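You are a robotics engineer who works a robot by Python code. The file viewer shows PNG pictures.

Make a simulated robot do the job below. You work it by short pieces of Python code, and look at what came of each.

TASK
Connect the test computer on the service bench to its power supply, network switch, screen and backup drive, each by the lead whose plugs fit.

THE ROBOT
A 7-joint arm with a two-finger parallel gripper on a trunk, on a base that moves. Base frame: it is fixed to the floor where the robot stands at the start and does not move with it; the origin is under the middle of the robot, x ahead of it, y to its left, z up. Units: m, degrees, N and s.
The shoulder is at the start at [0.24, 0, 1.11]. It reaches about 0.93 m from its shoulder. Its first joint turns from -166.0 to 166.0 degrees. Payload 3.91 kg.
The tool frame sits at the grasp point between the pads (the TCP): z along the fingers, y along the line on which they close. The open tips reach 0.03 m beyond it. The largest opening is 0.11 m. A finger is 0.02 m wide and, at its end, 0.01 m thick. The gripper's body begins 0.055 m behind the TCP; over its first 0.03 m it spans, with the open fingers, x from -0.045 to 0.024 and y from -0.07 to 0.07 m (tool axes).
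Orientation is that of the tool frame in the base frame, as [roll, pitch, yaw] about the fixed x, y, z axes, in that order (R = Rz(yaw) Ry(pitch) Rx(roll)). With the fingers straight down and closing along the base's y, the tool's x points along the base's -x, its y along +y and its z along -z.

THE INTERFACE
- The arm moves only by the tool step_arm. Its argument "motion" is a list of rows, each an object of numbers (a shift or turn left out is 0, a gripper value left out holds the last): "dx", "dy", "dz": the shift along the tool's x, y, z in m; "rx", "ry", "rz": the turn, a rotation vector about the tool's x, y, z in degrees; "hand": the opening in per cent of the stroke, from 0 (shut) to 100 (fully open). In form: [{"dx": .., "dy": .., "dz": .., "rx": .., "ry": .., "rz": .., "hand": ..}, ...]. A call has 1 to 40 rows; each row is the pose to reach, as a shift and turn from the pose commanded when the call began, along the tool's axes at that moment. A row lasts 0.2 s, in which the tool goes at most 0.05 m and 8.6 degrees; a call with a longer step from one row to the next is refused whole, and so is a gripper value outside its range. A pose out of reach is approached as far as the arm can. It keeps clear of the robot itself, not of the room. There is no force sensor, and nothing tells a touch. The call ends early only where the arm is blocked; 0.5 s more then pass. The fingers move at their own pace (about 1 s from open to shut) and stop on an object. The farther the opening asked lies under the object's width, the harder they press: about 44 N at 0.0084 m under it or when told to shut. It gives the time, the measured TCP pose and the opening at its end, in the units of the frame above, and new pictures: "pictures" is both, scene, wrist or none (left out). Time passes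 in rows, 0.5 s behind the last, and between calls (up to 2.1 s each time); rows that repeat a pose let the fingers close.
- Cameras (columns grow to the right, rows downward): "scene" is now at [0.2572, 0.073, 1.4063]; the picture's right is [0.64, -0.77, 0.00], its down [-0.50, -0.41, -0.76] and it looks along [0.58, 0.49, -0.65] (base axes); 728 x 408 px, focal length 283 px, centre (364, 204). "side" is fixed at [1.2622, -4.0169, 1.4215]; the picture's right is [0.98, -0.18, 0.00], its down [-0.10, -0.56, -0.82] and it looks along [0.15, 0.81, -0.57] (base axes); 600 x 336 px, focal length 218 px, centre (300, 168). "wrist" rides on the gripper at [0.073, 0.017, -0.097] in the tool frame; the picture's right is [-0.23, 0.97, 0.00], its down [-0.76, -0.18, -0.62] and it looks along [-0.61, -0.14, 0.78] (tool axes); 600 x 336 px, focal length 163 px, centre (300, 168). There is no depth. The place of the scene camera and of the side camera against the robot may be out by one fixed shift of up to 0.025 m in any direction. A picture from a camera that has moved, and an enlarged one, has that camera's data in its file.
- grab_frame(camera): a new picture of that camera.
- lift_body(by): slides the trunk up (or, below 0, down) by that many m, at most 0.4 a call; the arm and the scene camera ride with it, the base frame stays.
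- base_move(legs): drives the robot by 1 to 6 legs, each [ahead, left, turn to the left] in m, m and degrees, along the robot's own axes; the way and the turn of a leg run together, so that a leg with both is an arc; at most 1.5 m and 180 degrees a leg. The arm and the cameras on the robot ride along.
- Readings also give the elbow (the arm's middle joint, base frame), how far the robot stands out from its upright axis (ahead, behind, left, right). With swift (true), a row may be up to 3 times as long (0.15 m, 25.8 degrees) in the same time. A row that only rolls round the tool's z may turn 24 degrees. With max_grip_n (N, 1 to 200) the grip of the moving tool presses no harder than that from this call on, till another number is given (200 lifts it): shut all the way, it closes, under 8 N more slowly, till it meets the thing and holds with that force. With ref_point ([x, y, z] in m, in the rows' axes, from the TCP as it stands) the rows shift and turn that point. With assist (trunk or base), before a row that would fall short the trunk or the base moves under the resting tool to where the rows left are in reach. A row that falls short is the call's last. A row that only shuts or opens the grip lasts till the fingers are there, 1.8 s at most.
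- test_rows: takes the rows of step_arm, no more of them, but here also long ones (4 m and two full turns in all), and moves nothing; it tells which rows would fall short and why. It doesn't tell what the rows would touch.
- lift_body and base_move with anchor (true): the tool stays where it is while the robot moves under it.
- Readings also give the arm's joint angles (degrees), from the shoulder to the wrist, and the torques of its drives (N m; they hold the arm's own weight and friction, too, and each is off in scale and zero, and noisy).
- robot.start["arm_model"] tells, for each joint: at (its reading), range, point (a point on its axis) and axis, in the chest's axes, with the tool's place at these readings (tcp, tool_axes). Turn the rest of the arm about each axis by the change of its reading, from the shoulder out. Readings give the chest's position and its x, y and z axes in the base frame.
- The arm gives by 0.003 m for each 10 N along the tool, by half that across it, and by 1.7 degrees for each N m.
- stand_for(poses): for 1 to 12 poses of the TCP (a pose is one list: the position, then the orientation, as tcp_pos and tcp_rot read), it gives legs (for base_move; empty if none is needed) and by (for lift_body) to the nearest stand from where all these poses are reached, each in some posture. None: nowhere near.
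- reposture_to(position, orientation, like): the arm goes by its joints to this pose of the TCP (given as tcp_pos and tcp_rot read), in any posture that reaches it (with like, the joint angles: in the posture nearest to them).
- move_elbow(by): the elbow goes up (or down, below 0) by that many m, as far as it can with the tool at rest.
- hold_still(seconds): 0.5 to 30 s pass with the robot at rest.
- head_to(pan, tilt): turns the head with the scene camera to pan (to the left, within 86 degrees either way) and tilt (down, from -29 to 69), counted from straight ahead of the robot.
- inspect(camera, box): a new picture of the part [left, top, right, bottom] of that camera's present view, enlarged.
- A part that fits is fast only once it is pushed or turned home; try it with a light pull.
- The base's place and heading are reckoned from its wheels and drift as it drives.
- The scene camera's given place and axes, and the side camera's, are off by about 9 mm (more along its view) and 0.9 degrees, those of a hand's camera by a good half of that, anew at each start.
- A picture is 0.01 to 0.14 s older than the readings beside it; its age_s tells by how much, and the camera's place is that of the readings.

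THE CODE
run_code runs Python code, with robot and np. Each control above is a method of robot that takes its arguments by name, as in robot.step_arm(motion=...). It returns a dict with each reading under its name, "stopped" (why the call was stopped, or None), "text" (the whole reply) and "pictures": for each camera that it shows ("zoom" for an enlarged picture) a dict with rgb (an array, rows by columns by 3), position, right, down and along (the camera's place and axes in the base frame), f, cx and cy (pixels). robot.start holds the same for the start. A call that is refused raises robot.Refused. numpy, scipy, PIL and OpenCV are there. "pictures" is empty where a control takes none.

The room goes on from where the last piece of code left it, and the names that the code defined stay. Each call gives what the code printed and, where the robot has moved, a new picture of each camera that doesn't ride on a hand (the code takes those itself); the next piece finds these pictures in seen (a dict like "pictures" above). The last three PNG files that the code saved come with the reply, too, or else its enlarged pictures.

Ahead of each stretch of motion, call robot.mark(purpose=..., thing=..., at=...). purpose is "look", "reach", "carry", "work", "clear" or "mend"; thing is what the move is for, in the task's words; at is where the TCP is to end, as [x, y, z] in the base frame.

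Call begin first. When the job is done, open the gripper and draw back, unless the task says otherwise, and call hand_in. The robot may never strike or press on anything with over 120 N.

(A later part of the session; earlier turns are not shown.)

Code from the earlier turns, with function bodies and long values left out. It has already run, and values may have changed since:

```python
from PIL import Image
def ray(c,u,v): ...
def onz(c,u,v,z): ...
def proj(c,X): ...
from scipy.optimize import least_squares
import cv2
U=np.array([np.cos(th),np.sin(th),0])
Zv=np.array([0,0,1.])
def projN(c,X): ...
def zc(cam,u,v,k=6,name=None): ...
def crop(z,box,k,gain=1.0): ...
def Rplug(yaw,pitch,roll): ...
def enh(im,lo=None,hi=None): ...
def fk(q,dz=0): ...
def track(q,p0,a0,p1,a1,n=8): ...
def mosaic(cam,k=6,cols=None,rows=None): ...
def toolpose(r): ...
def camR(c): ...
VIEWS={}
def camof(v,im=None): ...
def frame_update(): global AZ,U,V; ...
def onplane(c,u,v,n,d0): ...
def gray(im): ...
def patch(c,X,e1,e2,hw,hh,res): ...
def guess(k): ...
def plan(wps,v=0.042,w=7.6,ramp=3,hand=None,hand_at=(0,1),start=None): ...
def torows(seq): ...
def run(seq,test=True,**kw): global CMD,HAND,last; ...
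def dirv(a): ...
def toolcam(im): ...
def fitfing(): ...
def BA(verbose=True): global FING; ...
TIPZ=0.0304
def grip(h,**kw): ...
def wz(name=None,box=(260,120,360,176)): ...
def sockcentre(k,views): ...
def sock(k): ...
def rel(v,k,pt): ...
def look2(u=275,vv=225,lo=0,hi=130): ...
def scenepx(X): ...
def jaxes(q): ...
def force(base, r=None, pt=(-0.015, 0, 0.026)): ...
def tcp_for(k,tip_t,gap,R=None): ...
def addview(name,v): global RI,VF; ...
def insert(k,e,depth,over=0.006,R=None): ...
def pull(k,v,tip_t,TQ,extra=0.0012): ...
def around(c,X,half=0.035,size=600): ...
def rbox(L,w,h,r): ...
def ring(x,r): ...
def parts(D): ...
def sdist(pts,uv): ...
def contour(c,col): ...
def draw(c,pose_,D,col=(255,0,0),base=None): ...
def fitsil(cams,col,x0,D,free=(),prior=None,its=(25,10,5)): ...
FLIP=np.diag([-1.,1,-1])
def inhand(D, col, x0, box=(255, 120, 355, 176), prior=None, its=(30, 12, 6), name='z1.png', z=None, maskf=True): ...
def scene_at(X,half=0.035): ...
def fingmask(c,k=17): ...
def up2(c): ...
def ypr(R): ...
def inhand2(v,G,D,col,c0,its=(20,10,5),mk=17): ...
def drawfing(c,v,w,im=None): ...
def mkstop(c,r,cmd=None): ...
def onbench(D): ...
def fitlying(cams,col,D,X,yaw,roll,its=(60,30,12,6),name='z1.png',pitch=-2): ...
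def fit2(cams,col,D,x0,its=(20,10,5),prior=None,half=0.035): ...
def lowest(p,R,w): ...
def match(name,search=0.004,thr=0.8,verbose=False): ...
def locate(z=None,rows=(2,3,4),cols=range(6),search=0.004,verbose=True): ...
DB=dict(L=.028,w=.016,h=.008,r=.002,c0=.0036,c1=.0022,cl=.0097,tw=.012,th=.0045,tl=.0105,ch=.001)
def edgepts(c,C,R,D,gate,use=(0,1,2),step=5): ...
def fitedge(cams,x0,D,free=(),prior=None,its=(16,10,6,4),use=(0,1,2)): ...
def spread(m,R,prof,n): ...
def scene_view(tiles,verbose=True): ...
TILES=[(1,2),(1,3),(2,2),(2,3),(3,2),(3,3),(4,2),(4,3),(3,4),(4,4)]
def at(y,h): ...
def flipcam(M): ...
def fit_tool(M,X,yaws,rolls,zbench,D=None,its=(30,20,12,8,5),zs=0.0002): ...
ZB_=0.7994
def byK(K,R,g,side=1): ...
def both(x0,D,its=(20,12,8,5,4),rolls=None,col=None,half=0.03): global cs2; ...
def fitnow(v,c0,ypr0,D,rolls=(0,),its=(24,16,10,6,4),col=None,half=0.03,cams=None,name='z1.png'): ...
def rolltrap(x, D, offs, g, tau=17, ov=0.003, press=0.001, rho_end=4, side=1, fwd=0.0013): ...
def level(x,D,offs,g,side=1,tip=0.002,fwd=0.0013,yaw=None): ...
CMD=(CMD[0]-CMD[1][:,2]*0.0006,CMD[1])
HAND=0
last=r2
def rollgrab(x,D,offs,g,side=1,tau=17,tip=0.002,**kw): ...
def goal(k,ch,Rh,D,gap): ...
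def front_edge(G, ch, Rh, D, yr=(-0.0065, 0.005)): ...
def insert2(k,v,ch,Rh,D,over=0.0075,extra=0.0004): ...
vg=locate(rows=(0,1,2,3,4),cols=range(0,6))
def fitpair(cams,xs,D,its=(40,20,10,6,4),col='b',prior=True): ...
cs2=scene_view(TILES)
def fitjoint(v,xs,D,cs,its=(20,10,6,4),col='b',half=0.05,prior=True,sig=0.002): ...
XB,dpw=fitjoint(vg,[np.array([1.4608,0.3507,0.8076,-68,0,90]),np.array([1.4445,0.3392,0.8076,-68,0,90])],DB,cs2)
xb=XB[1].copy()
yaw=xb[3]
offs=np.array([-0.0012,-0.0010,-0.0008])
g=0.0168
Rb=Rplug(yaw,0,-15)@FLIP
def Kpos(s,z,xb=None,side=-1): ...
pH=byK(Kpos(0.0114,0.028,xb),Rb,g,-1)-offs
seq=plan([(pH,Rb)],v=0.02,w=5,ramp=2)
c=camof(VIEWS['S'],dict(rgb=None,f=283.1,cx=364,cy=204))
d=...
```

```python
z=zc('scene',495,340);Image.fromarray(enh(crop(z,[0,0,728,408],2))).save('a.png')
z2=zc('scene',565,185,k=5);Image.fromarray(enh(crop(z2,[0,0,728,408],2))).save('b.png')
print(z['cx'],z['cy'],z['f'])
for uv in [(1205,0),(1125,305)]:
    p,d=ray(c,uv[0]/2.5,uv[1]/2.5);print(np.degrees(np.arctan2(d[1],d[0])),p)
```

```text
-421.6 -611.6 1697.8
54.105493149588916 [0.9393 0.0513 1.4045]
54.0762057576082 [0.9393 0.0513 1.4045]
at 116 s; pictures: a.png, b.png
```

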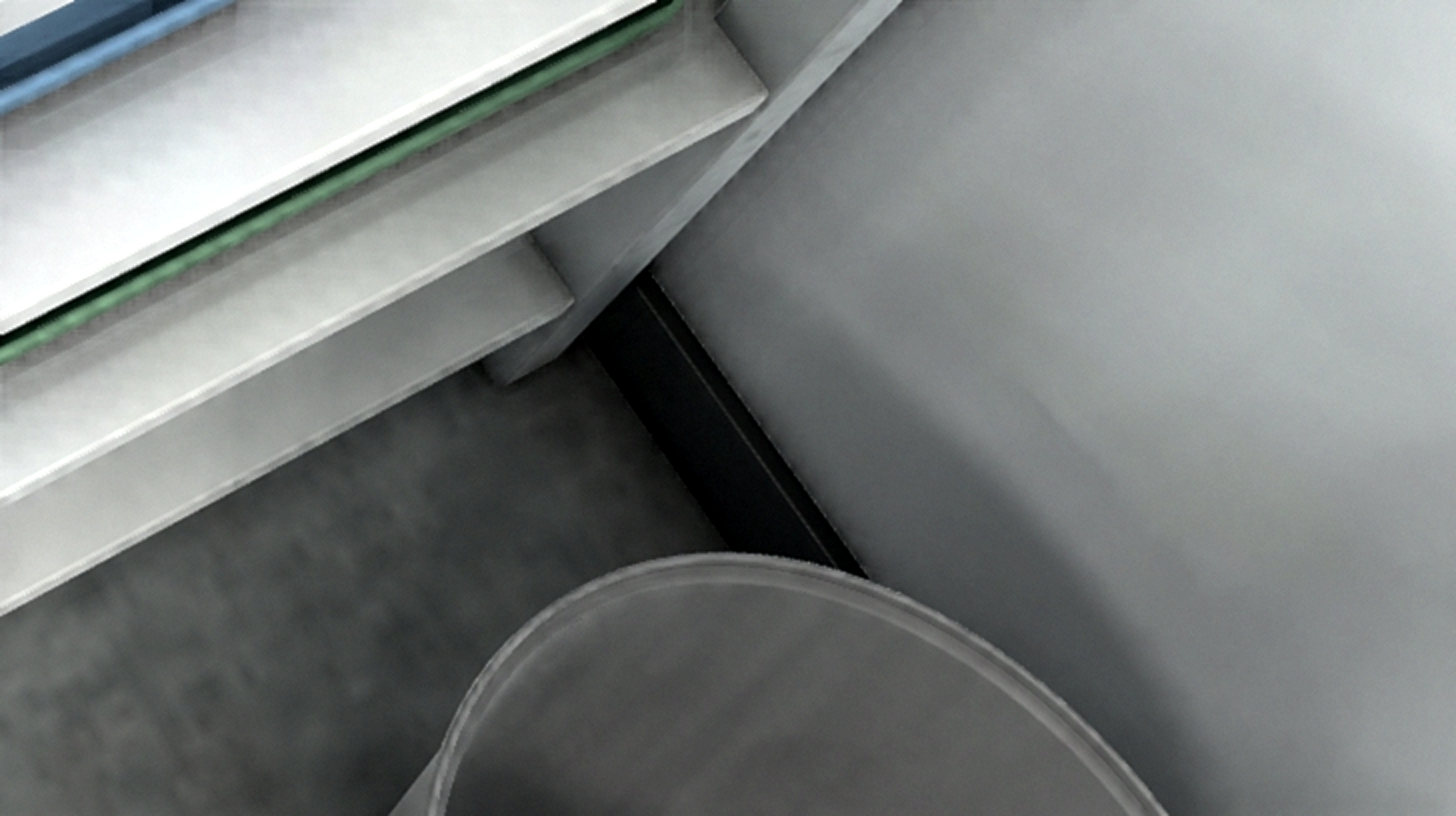

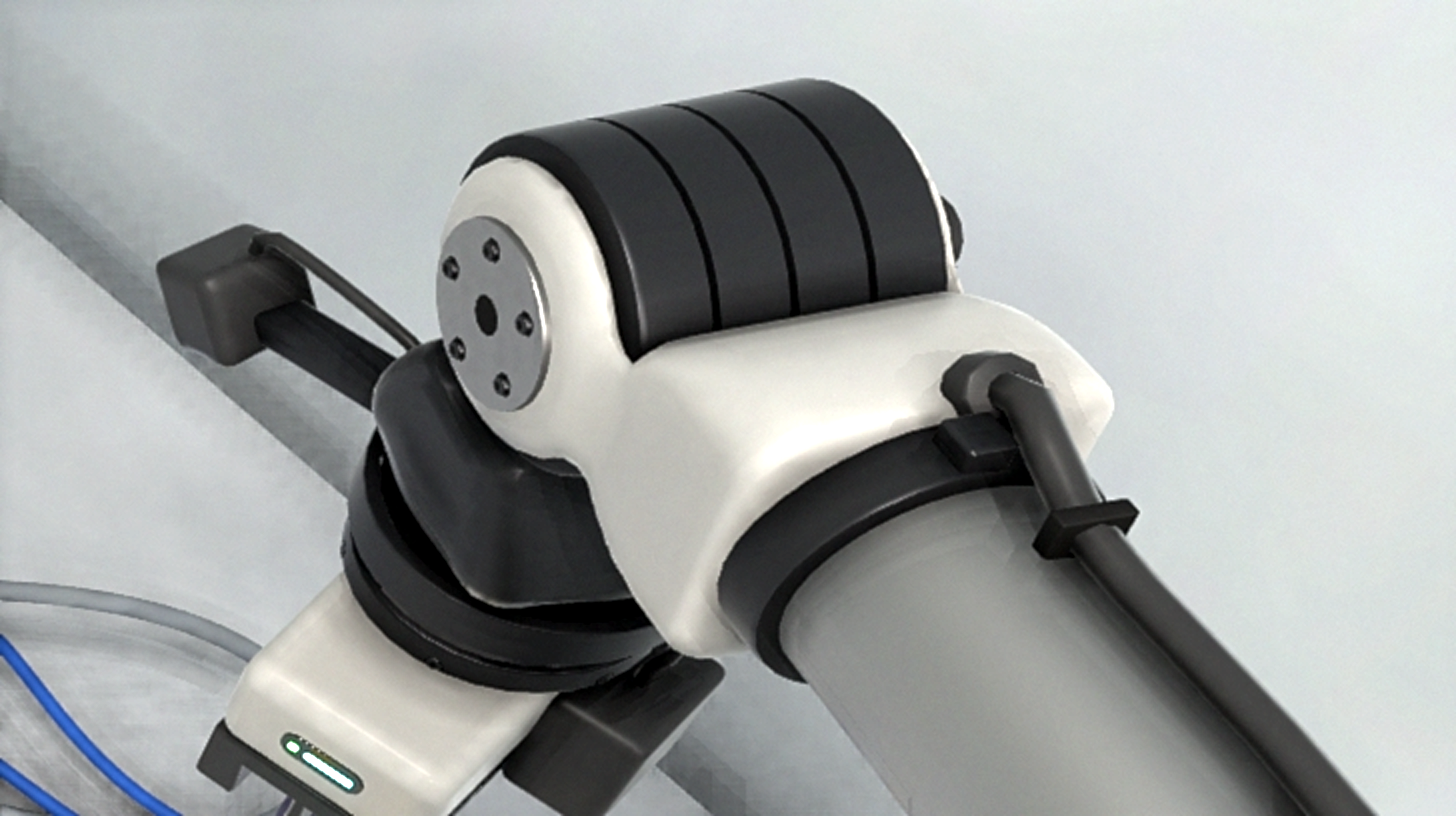

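```python
def adj(z):
    o=dict(cs2);o.update(f=z['f'],cx=z['cx'],cy=z['cy']);return o
zz=adj(z)
for uv in [(592/2,350/2),(728/2,545/2),(505/2,387/2),(560/2,357/2)]:
    X=onz(zz,*uv,0.0);print(X,'U',X@U)
print('bench edge U',np.array([1.5977,0.3,0])@U,np.array([1.5258,0.8698,0])@U,'wrist U',(pH-Rb[:,2]*0.205)@U)
W=CMD[0]-CMD[1][:,2]*0.205;zz=adj(z2);dep=(W-zz['position'])@zz['along'];print('mm per px(2x)',dep/zz['f']/2*1e3,proj(zz,W)*np.array([2,2]))
```

```text
[1.6167 0.3015 0.    ] U 1.642358931531819
[1.627 0.225 0.   ] U 1.642464981203745
[1.5763 0.2992 0.    ] U 1.6019889770786038
[1.6031 0.3028 0.    ] U 1.6290811031539754
bench edge U 1.6233190568548503 1.6272577194643725 wrist U 1.5334432809965377
mm per px(2x) 0.18786251547488783 [687.5133 276.2452]
at 116 s; pictures: none, as the robot has not moved
```

```python
robot.mark(purpose='reach',thing='USB lead plug',at=[float(v) for v in pH])
run(seq)
cs2=scene_view(TILES);vg=locate()
XB2,dpw=fitjoint(vg,list(XB),DB,cs2);print(XB2);print('offs',vg['p']+dpw-CMD[0])
Cf=vg['p']+vg['R'][:,2]*0.032
a=around(cs2,Cf,0.03,900);b=around(camof(vg),Cf,0.03,900)
Image.fromarray(np.hstack([drawfing(a,vg,last['grip_width']),drawfing(b,vg,last['grip_width'])])).save('a.png')
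```

```text
t 117.7 tcp [1.4506 0.3432 0.8546] err mm [ 1.  -0.  -0.8] deg [-0.09 -0.04  0.07] grip 0.017 q [53.5, 81.0, -84.7, 53.1, 88.7, -100.8, 128.1] elbow [1.2876, 0.0745, 1.0697] tq [0.46, 23.0, 6.95, 1.81, 0.19, -0.08, 0.0] chest [0.8897, -0.0957, 1.1224]
scene n 40 [-0.36  0.14 10.9 ] [ 0.006  0.019 -0.005] rms 0.10
few features []
rms 0.8502223838709431 dp mm [-2.3365 -0.2239 -0.2386]
[[  1.4608   0.3509   0.8077 -66.9926   0.3344  92.3372]
 [  1.4446   0.3392   0.8075 -67.2879   0.0931  91.48  ]]
offs [-0.0023 -0.0002 -0.0006]
at 118 s; pictures: scene, side, z1.png, a.png
```

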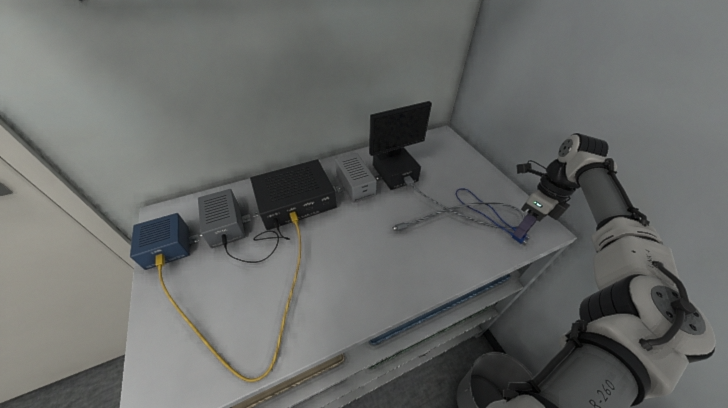

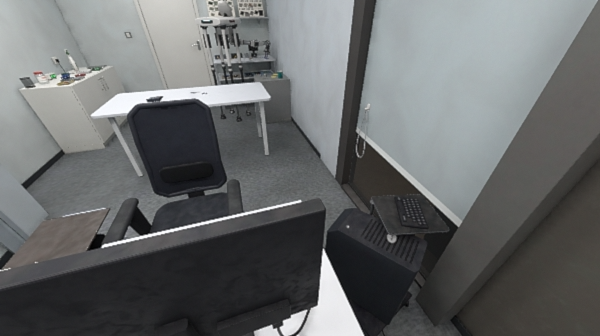

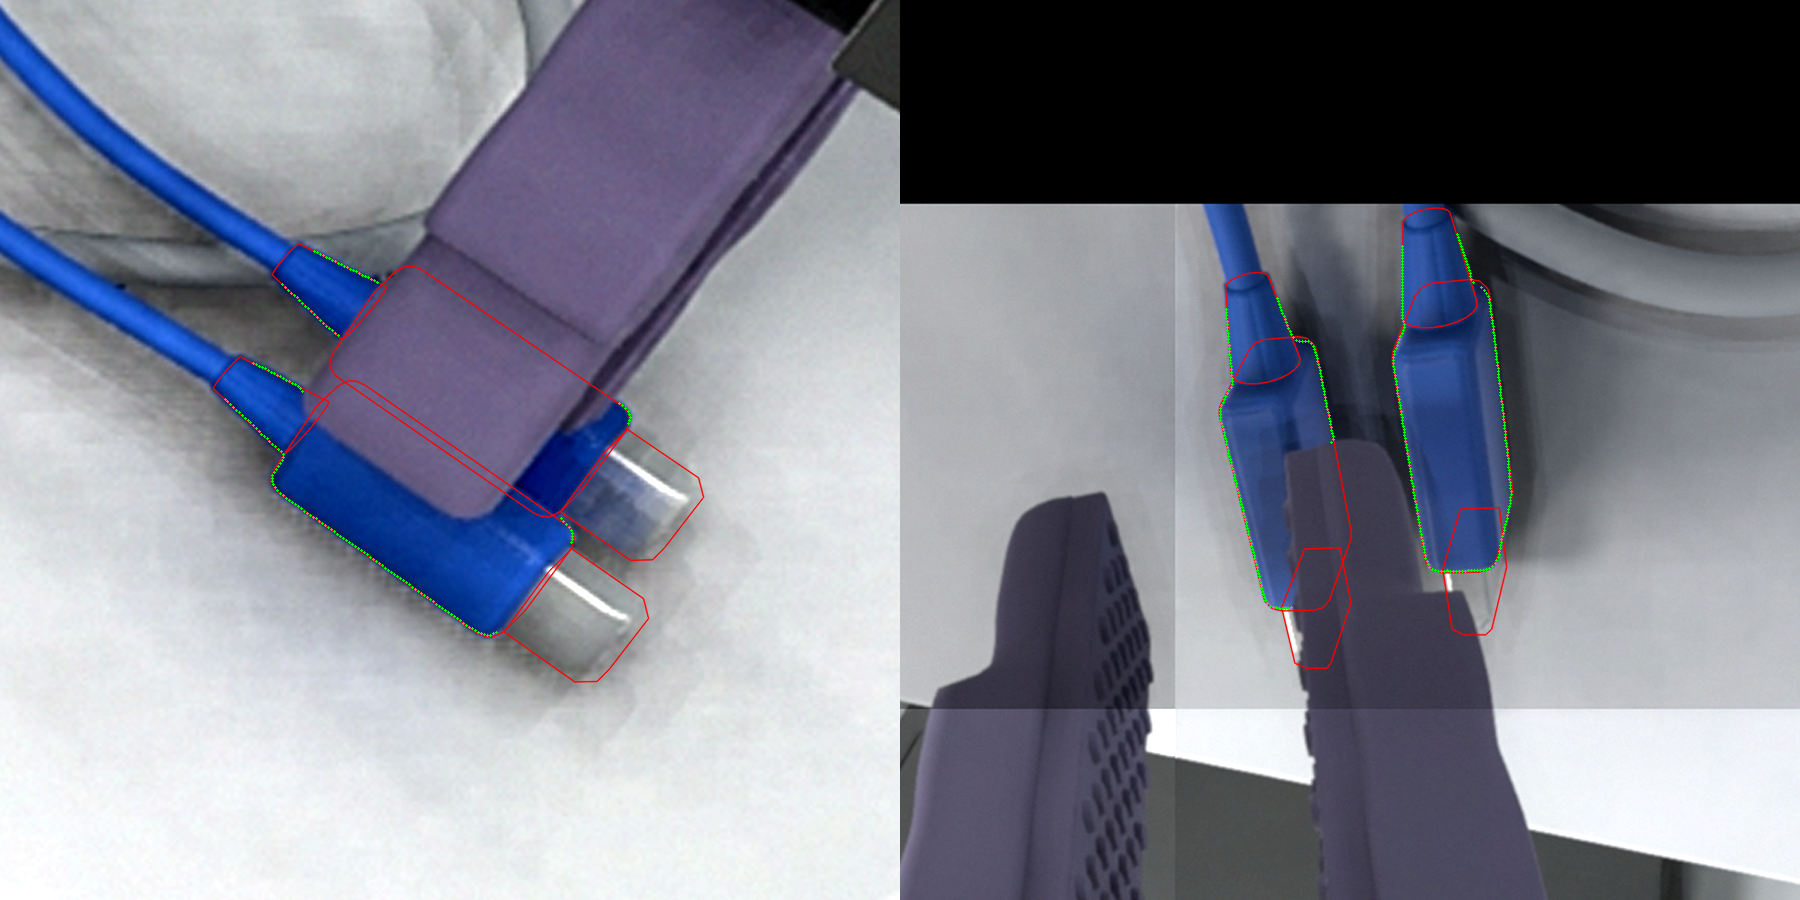

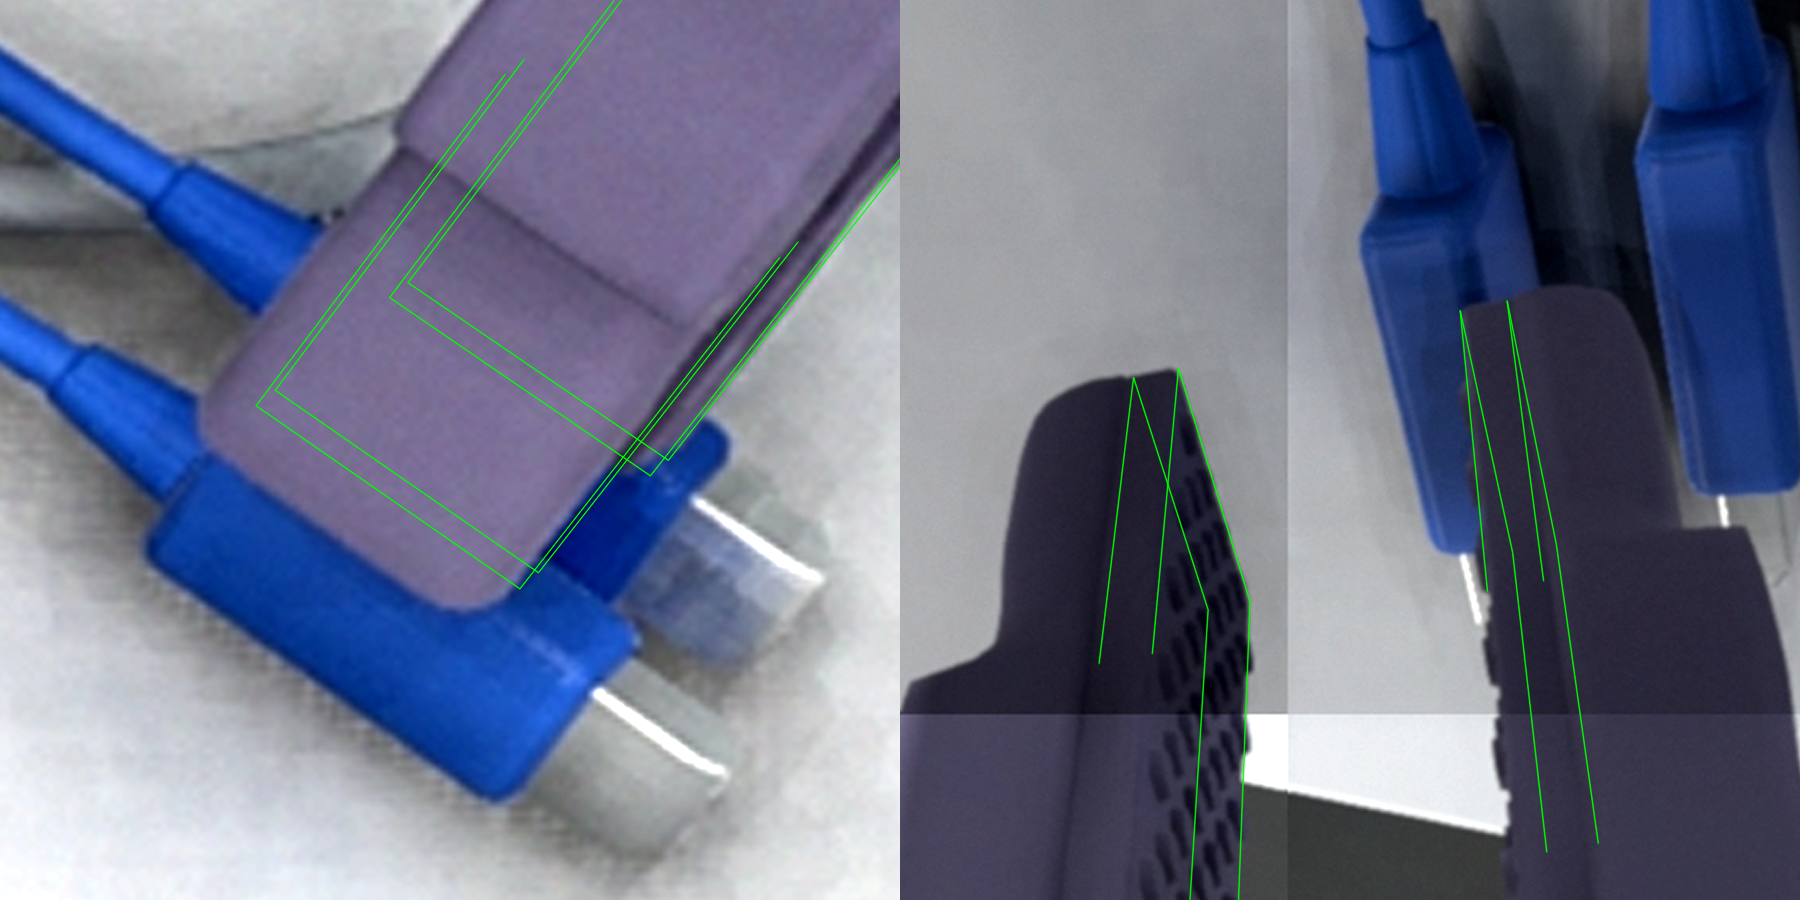

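```python
XB=XB2;offs=vg['p']+dpw-CMD[0];xb=XB[1].copy();xb[5]-=180;g=0.017;Rb=Rplug(xb[3],0,-15)@FLIP
k0=rolltrap(xb,DB,offs,g,tau=15,side=-1)[0][0]
wps=[(byK(Kpos(s,z,xb),Rb,g,-1)-offs,Rb) for s,z in ((0.0116,0.0244),(0.0107,0.0205),(0.007,0.0188))]+[(k0,Rb)]
print([np.round((w[0]-CMD[0])*1e3,1) for w in wps])
seq=plan(wps,v=0.0035,ramp=1);print(len(seq))
run(seq)
cs2=scene_view(TILES);vg=locate(rows=(1,2,3,4))
C0=xb[:3];a=around(cs2,C0,0.05,900);b=around(camof(vg),C0,0.05,900)
Image.fromarray(np.hstack([draw(c,(xb[:3],Rplug(*xb[3:])),DB) for c in (a,b)])).save('a.png')
```

```text
[array([ 0.9, -0.8, -3.8]), array([ 1.8, -0.5, -7.7]), array([ 5.2,  1. , -9.4]), array([17.8,  6.2, -9.8])]
8
t 119.8 tcp [1.4678 0.3493 0.8454] err mm [ 0.4 -0.2 -0.2] deg [-0.05 -0.13 -0.11] grip 0.017 q [49.2, 80.9, -84.5, 43.5, 87.7, -99.9, 122.7] elbow [1.2796, 0.097, 1.0645] tq [-0.02, 24.08, 6.61, 1.54, 0.21, -0.2, -0.02] chest [0.8896, -0.0959, 1.1223]
scene n 40 [-0.44 -0.02 10.97] [ 0.009  0.021 -0.007] rms 0.08
few features []
at 120 s; pictures: scene, side, a.png
```

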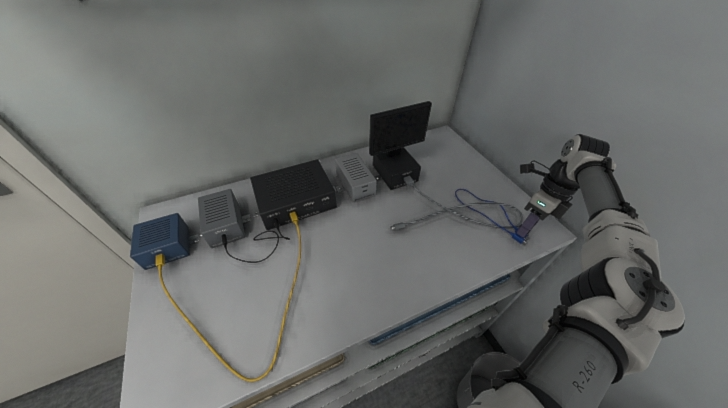

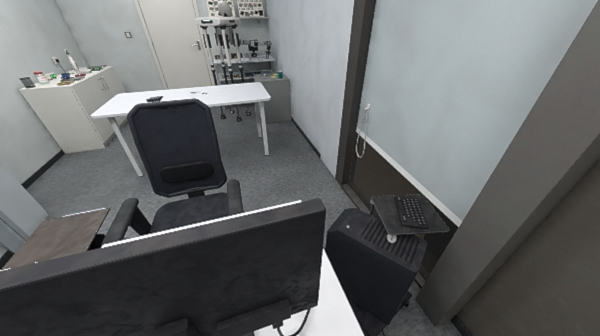

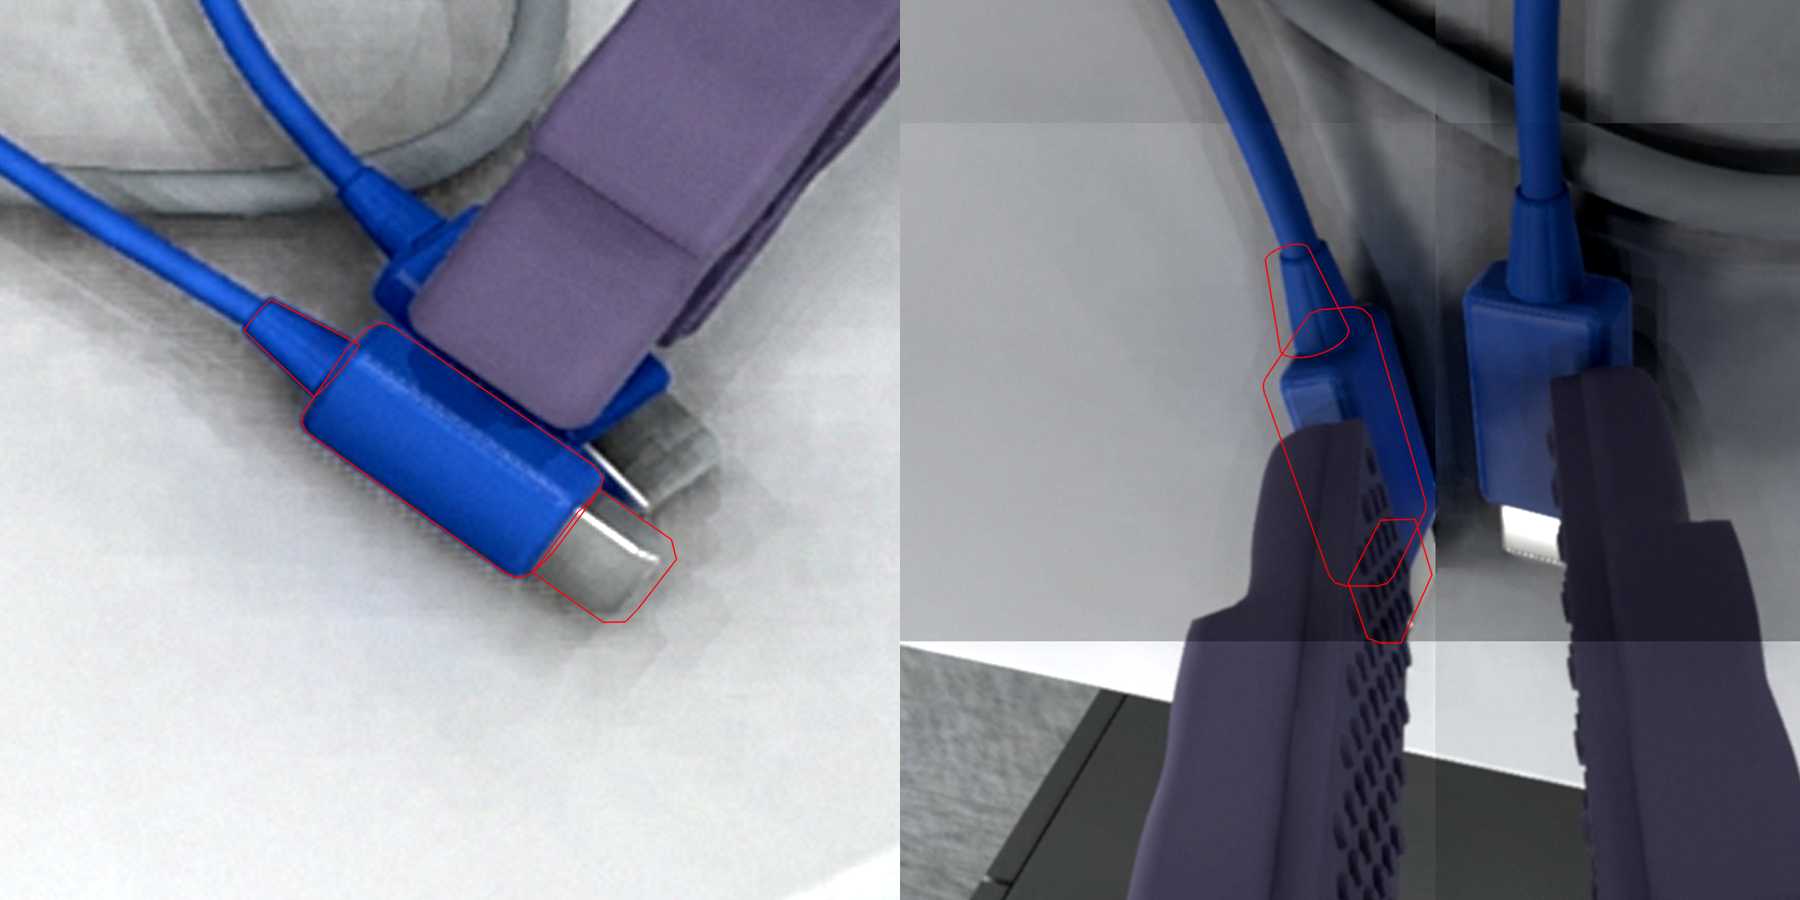

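```python
best=None
x2=np.array([1.472,0.355,0.8055,-80,3,20])
XB3,dpw=fitjoint(vg,[x2,XB[1]],DB,cs2,its=(40,30,20,10,6,4));print(XB3);print('offs',vg['p']+dpw-CMD[0])
```

```text
rms 1.449007852540136 dp mm [-1.2936 -0.3367  1.4948]
[[  1.4712   0.3536   0.8065 -73.8276   7.8868  14.2856]
 [  1.4445   0.3392   0.8076 -66.7302   0.5369  90.9559]]
offs [-0.0014  0.0001  0.0014]
at 120 s; pictures: z1.png
```

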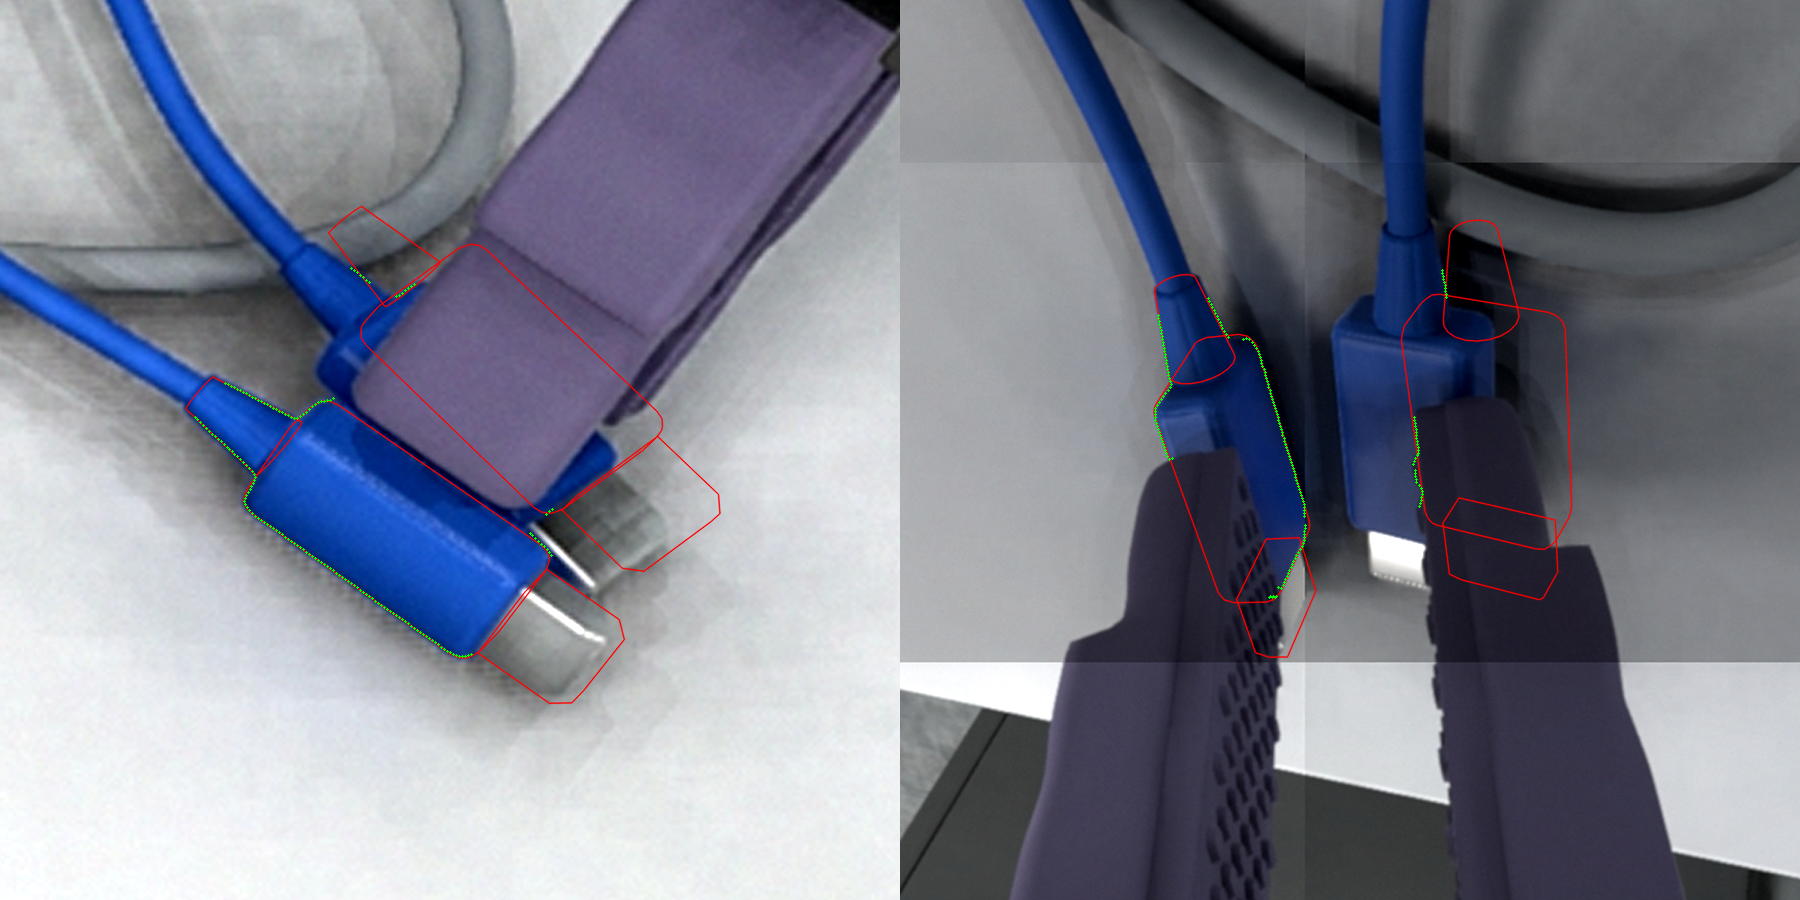

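```python
x2=np.array([1.4648,0.3505,0.8055,-78,3,20])
XB3,dpw=fitjoint(vg,[x2,XB[1]],DB,cs2,its=(30,20,10,6,4));print(XB3);print('offs',vg['p']+dpw-CMD[0])
pt=vg['p']+dpw
def sz(P): return np.round(np.array([(P-xb[:3])@dirv(xb[3]+90),(P-xb[:3])@dirv(xb[3]),P[2]-ZB_])*1e3,1)
for y in (-0.0185,-0.0085,0.0085,0.0185): print('finger',y,sz(pt+vg['R']@[0,y,TIPZ]))
R2=Rplug(*XB3[0,3:])
for sx in(-1,1):
  for sy,s_z in((-1,-1),(-1,1),(1,1),(1,-1)): print('B2',sx,sy,s_z,sz(XB3[0,:3]+R2@[sx*0.014,sy*0.008,s_z*0.004]))
```

```text
rms 1.2451220064810555 dp mm [-1.5718 -1.6481 -1.1535]
[[  1.4633   0.3511   0.8059 -77.2962   4.3254  13.0032]
 [  1.4447   0.3394   0.8074 -67.4377  -0.      91.1188]]
offs [-0.0017 -0.0012 -0.0013]
finger -0.0185 [-2.8 -0.2 20.4]
finger -0.0085 [ 6.9 -0.1 17.8]
finger 0.0085 [23.3 -0.1 13.4]
finger 0.0185 [33.  -0.  10.8]
B2 -1 -1 -1 [ 17.6 -19.1   1.9]
B2 -1 -1 1 [ 15.7 -18.8   9.7]
B2 -1 1 1 [ 31.  -15.8  13.3]
B2 -1 1 -1 [ 32.9 -16.1   5.5]
B2 1 -1 -1 [12.7  8.4 -0.2]
B2 1 -1 1 [10.9  8.7  7.6]
B2 1 1 1 [26.2 11.7 11.1]
B2 1 1 -1 [28.  11.4  3.4]
at 120 s; pictures: z1.png
```

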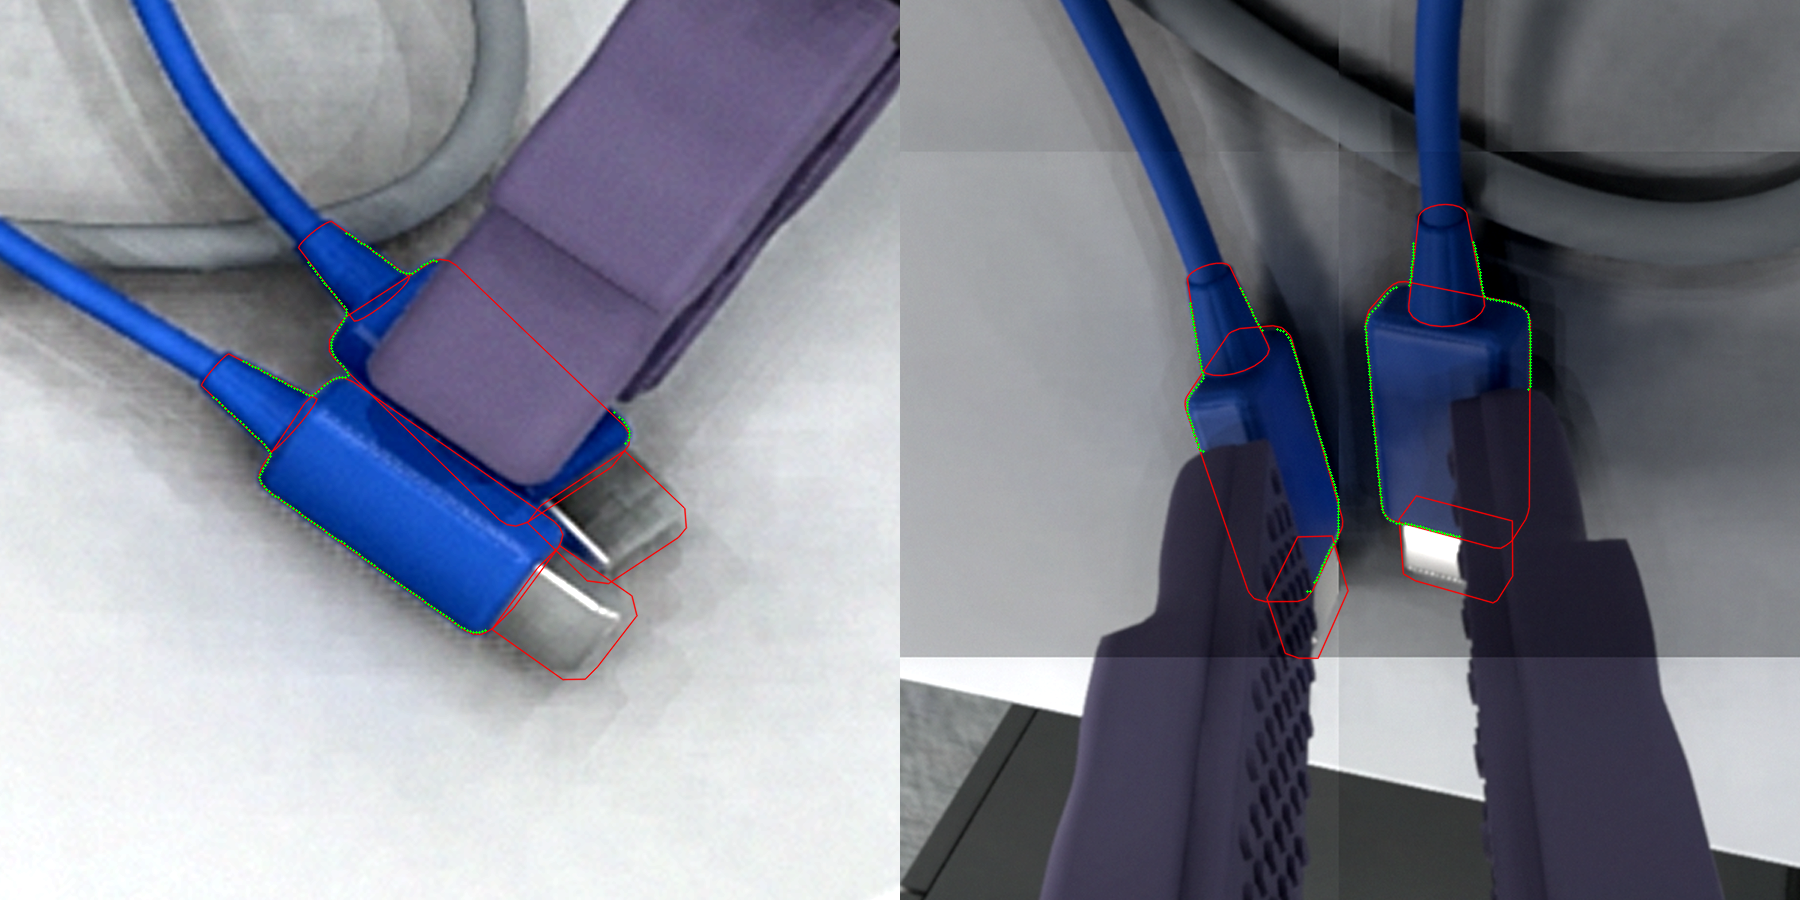

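```python
offs=np.array([-0.0020,-0.0007,-0.0010]);xb=np.array([1.4446,0.3393,0.8075,-67.3,0,-89.])
def rollpose(x,D,offs,g,rho,tau,pr,side,ov=0.003,fwd=0.0013,extra=0.0):
    w,h=D['w'],D['h'];yaw=x[3];Rp=Rplug(yaw,0,x[5]);lat=dirv(yaw+90)*side
    piv=x[:3]+Rp@np.array([0,-side*w/2,-h/2])-dirv(yaw)*fwd;piv[2]=ZB_
    R=Rplug(yaw,0,side*tau)@FLIP;t=np.radians(tau);r=np.radians(rho)
    if rho>tau: a,b=w*np.cos(r)-h*np.sin(r)-ov*np.cos(t),w*np.sin(r)+h*np.cos(r)-ov*np.sin(t)
    else: a,b=(w-ov)*np.cos(r)-h*np.sin(r),(w-ov)*np.sin(r)+h*np.cos(r)
    return (byK(piv+lat*(a+extra)+Zv*(b-pr),R,g,side)-offs,R,None)
seq=[rollpose(xb,DB,offs,g,89,12.5,-0.001,-1),rollpose(xb,DB,offs,g,89,10,0.001,-1)]+[rollpose(xb,DB,offs,g,r,10,0.001,-1) for r in (81,73,65,57)]
for p,R,h in seq: print([sz(p+offs+R@[0,y,TIPZ]) for y in (-0.0085,0.0185)])
robot.mark(purpose='reach',thing='USB lead plug',at=[float(v) for v in seq[-1][0]])
run(seq)
cs2=scene_view(TILES);vg=locate(rows=(1,2,3,4))
C0=xb[:3];a=around(cs2,C0,0.05,900);b=around(camof(vg),C0,0.05,900)
Image.fromarray(np.hstack([enh(c['rgb']) for c in (a,b)])).save('a.png')
```

```text
[array([ 6.8, -1.3, 16.5]), array([33.1, -1.3, 10.6])]
[array([ 6.8, -1.3, 14.6]), array([33.4, -1.3,  9.9])]
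[array([ 4.5, -1.3, 15.5]), array([31.1, -1.3, 10.8])]
[array([ 2.1, -1.3, 16.1]), array([28.7, -1.3, 11.4])]
[array([-0.4, -1.3, 16.4]), array([26.2, -1.3, 11.7])]
[array([-2.9, -1.3, 16.3]), array([23.7, -1.3, 11.6])]
t 121.3 tcp [1.4563 0.3448 0.8457] err mm [ 0.3 -0.5  0.6] deg [-0.05 -0.13  0.  ] grip 0.0171 q [55.8, 81.4, -87.1, 57.5, 87.5, -95.6, 129.9] elbow [1.2914, 0.0595, 1.0679] tq [0.19, 21.96, 7.76, 1.41, 0.25, -0.13, -0.03] chest [0.8905, -0.0959, 1.1185]
scene n 40 [-0.45  0.05  7.84] [ 0.01   0.025 -0.003] rms 0.09
few features []
at 122 s; pictures: scene, side, a.png
```

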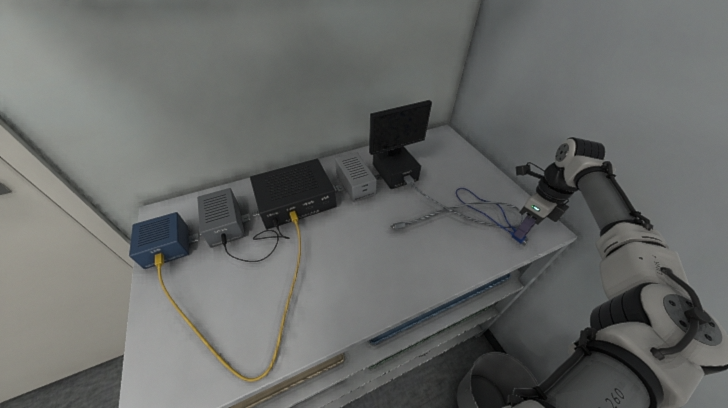

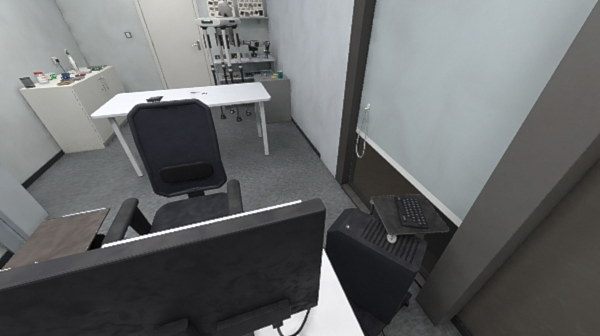

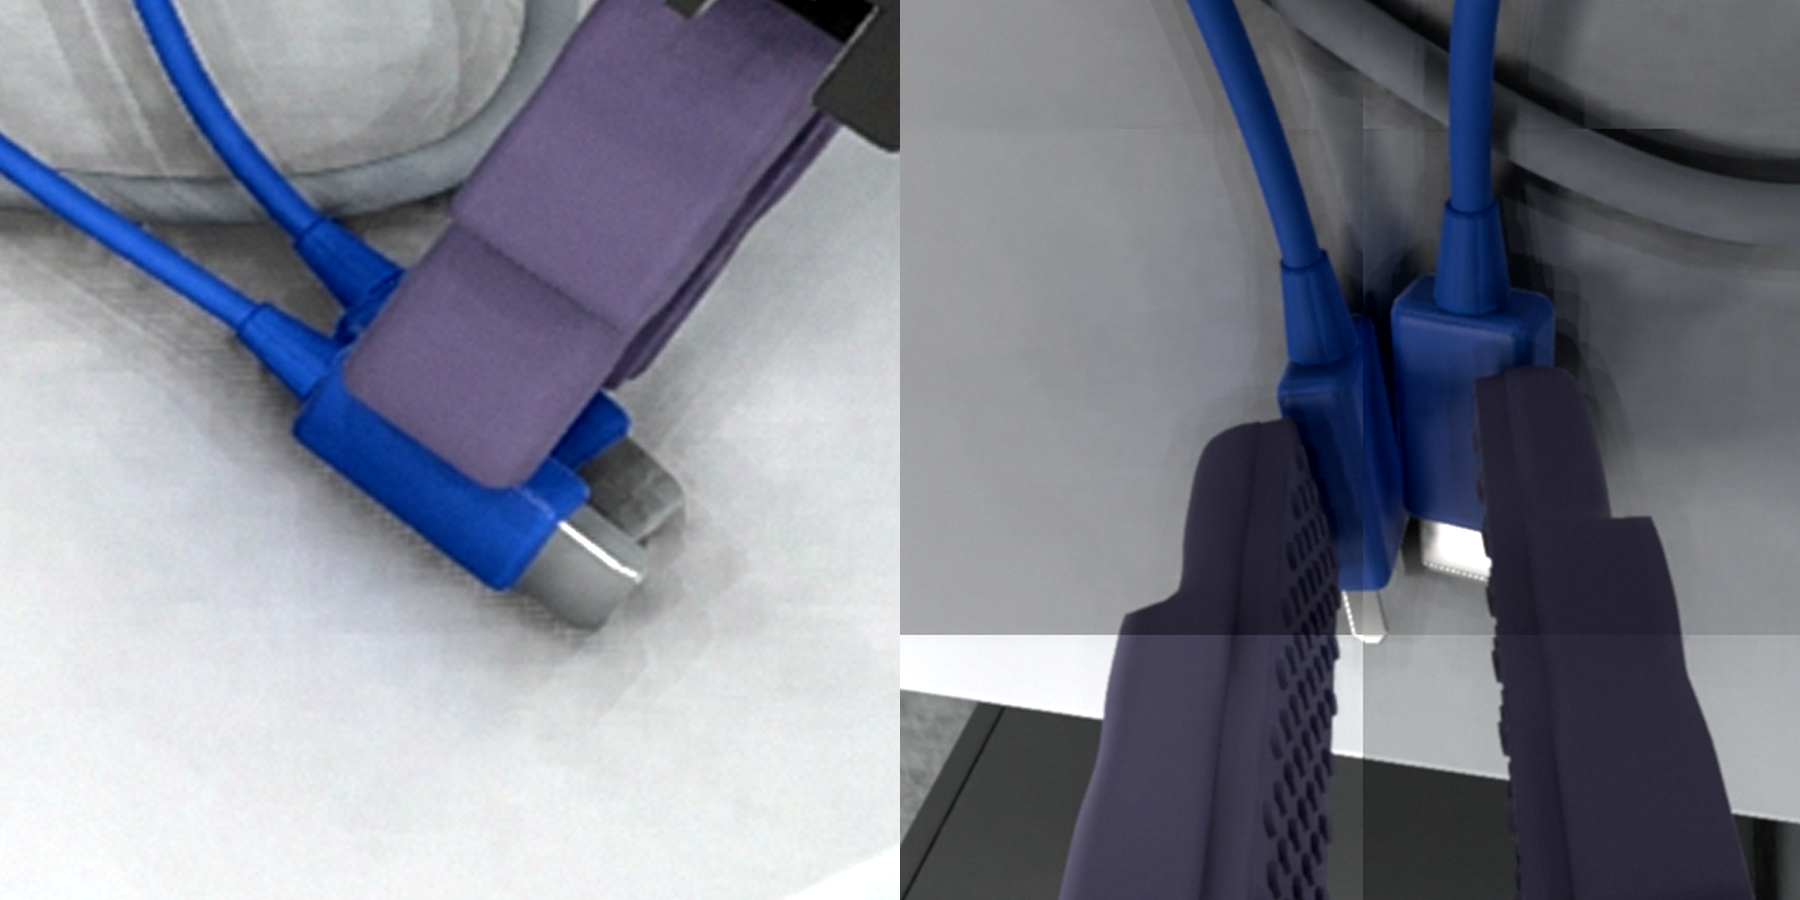

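```python
XB4,dpw=fitjoint(vg,[np.array([1.4565,0.3482,0.8059,-77,4,12]),np.array([1.4445,0.3400,0.8075,-72,0,95])],DB,cs2,its=(30,20,10,6,4));print(XB4);print('offs',vg['p']+dpw-CMD[0])
def report(XS,pt,R,g=0.017):
    for y in (-g/2-0.01,-g/2,g/2,g/2+0.01): print('finger',y,sz(pt+R@[-0.0095,y,TIPZ]),sz(pt+R@[0.0095,y,TIPZ]))
    for i,x in enumerate(XS):
        R2=Rplug(*x[3:])
        for sy,s_z in((-1,-1),(-1,1),(1,1),(1,-1)): print('plug',i,sy,s_z,[sz(x[:3]+R2@[sx*0.014,sy*0.008,s_z*0.004]) for sx in(1,-1)])
report(XB4,vg['p']+dpw,vg['R'])
```

```text
rms 1.5342136079415953 dp mm [-2.659  -2.2011 -2.4354]
[[  1.4543   0.3465   0.8062 -77.0378   2.2506  20.3948]
 [  1.4425   0.3385   0.8076 -68.9419   1.1444  88.3159]]
offs [-0.0026 -0.0021 -0.002 ]
finger -0.018500000000000003 [-13.9   9.4  17. ] [-13.9  -9.6  17. ]
finger -0.0085 [-4.1  9.4 15.3] [-4.1 -9.6 15.2]
finger 0.0085 [12.7  9.4 12.4] [12.7 -9.6 12.3]
finger 0.018500000000000003 [22.5  9.4 10.6] [22.5 -9.6 10.5]
plug 0 -1 -1 [array([ 3.4,  9.6, -0.2]), array([  8.1, -18. ,   0.9])]
plug 0 -1 1 [array([0.6, 9.4, 7.3]), array([  5.3, -18.2,   8.4])]
plug 0 1 1 [array([15.4, 12.2, 12.8]), array([ 20.1, -15.4,  13.9])]
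plug 0 1 -1 [array([18.2, 12.4,  5.3]), array([ 22.9, -15.2,   6.4])]
plug 1 -1 -1 [array([ 1.1, 13.8, -0.2]), array([  1.9, -14.1,   0.3])]
plug 1 -1 1 [array([-6.9, 13.6,  0. ]), array([ -6.1, -14.4,   0.6])]
plug 1 1 1 [array([-6.4, 13.9, 16. ]), array([ -5.6, -14. ,  16.6])]
plug 1 1 -1 [array([ 1.6, 14.2, 15.8]), array([  2.4, -13.8,  16.3])]
at 122 s; pictures: z1.png
```

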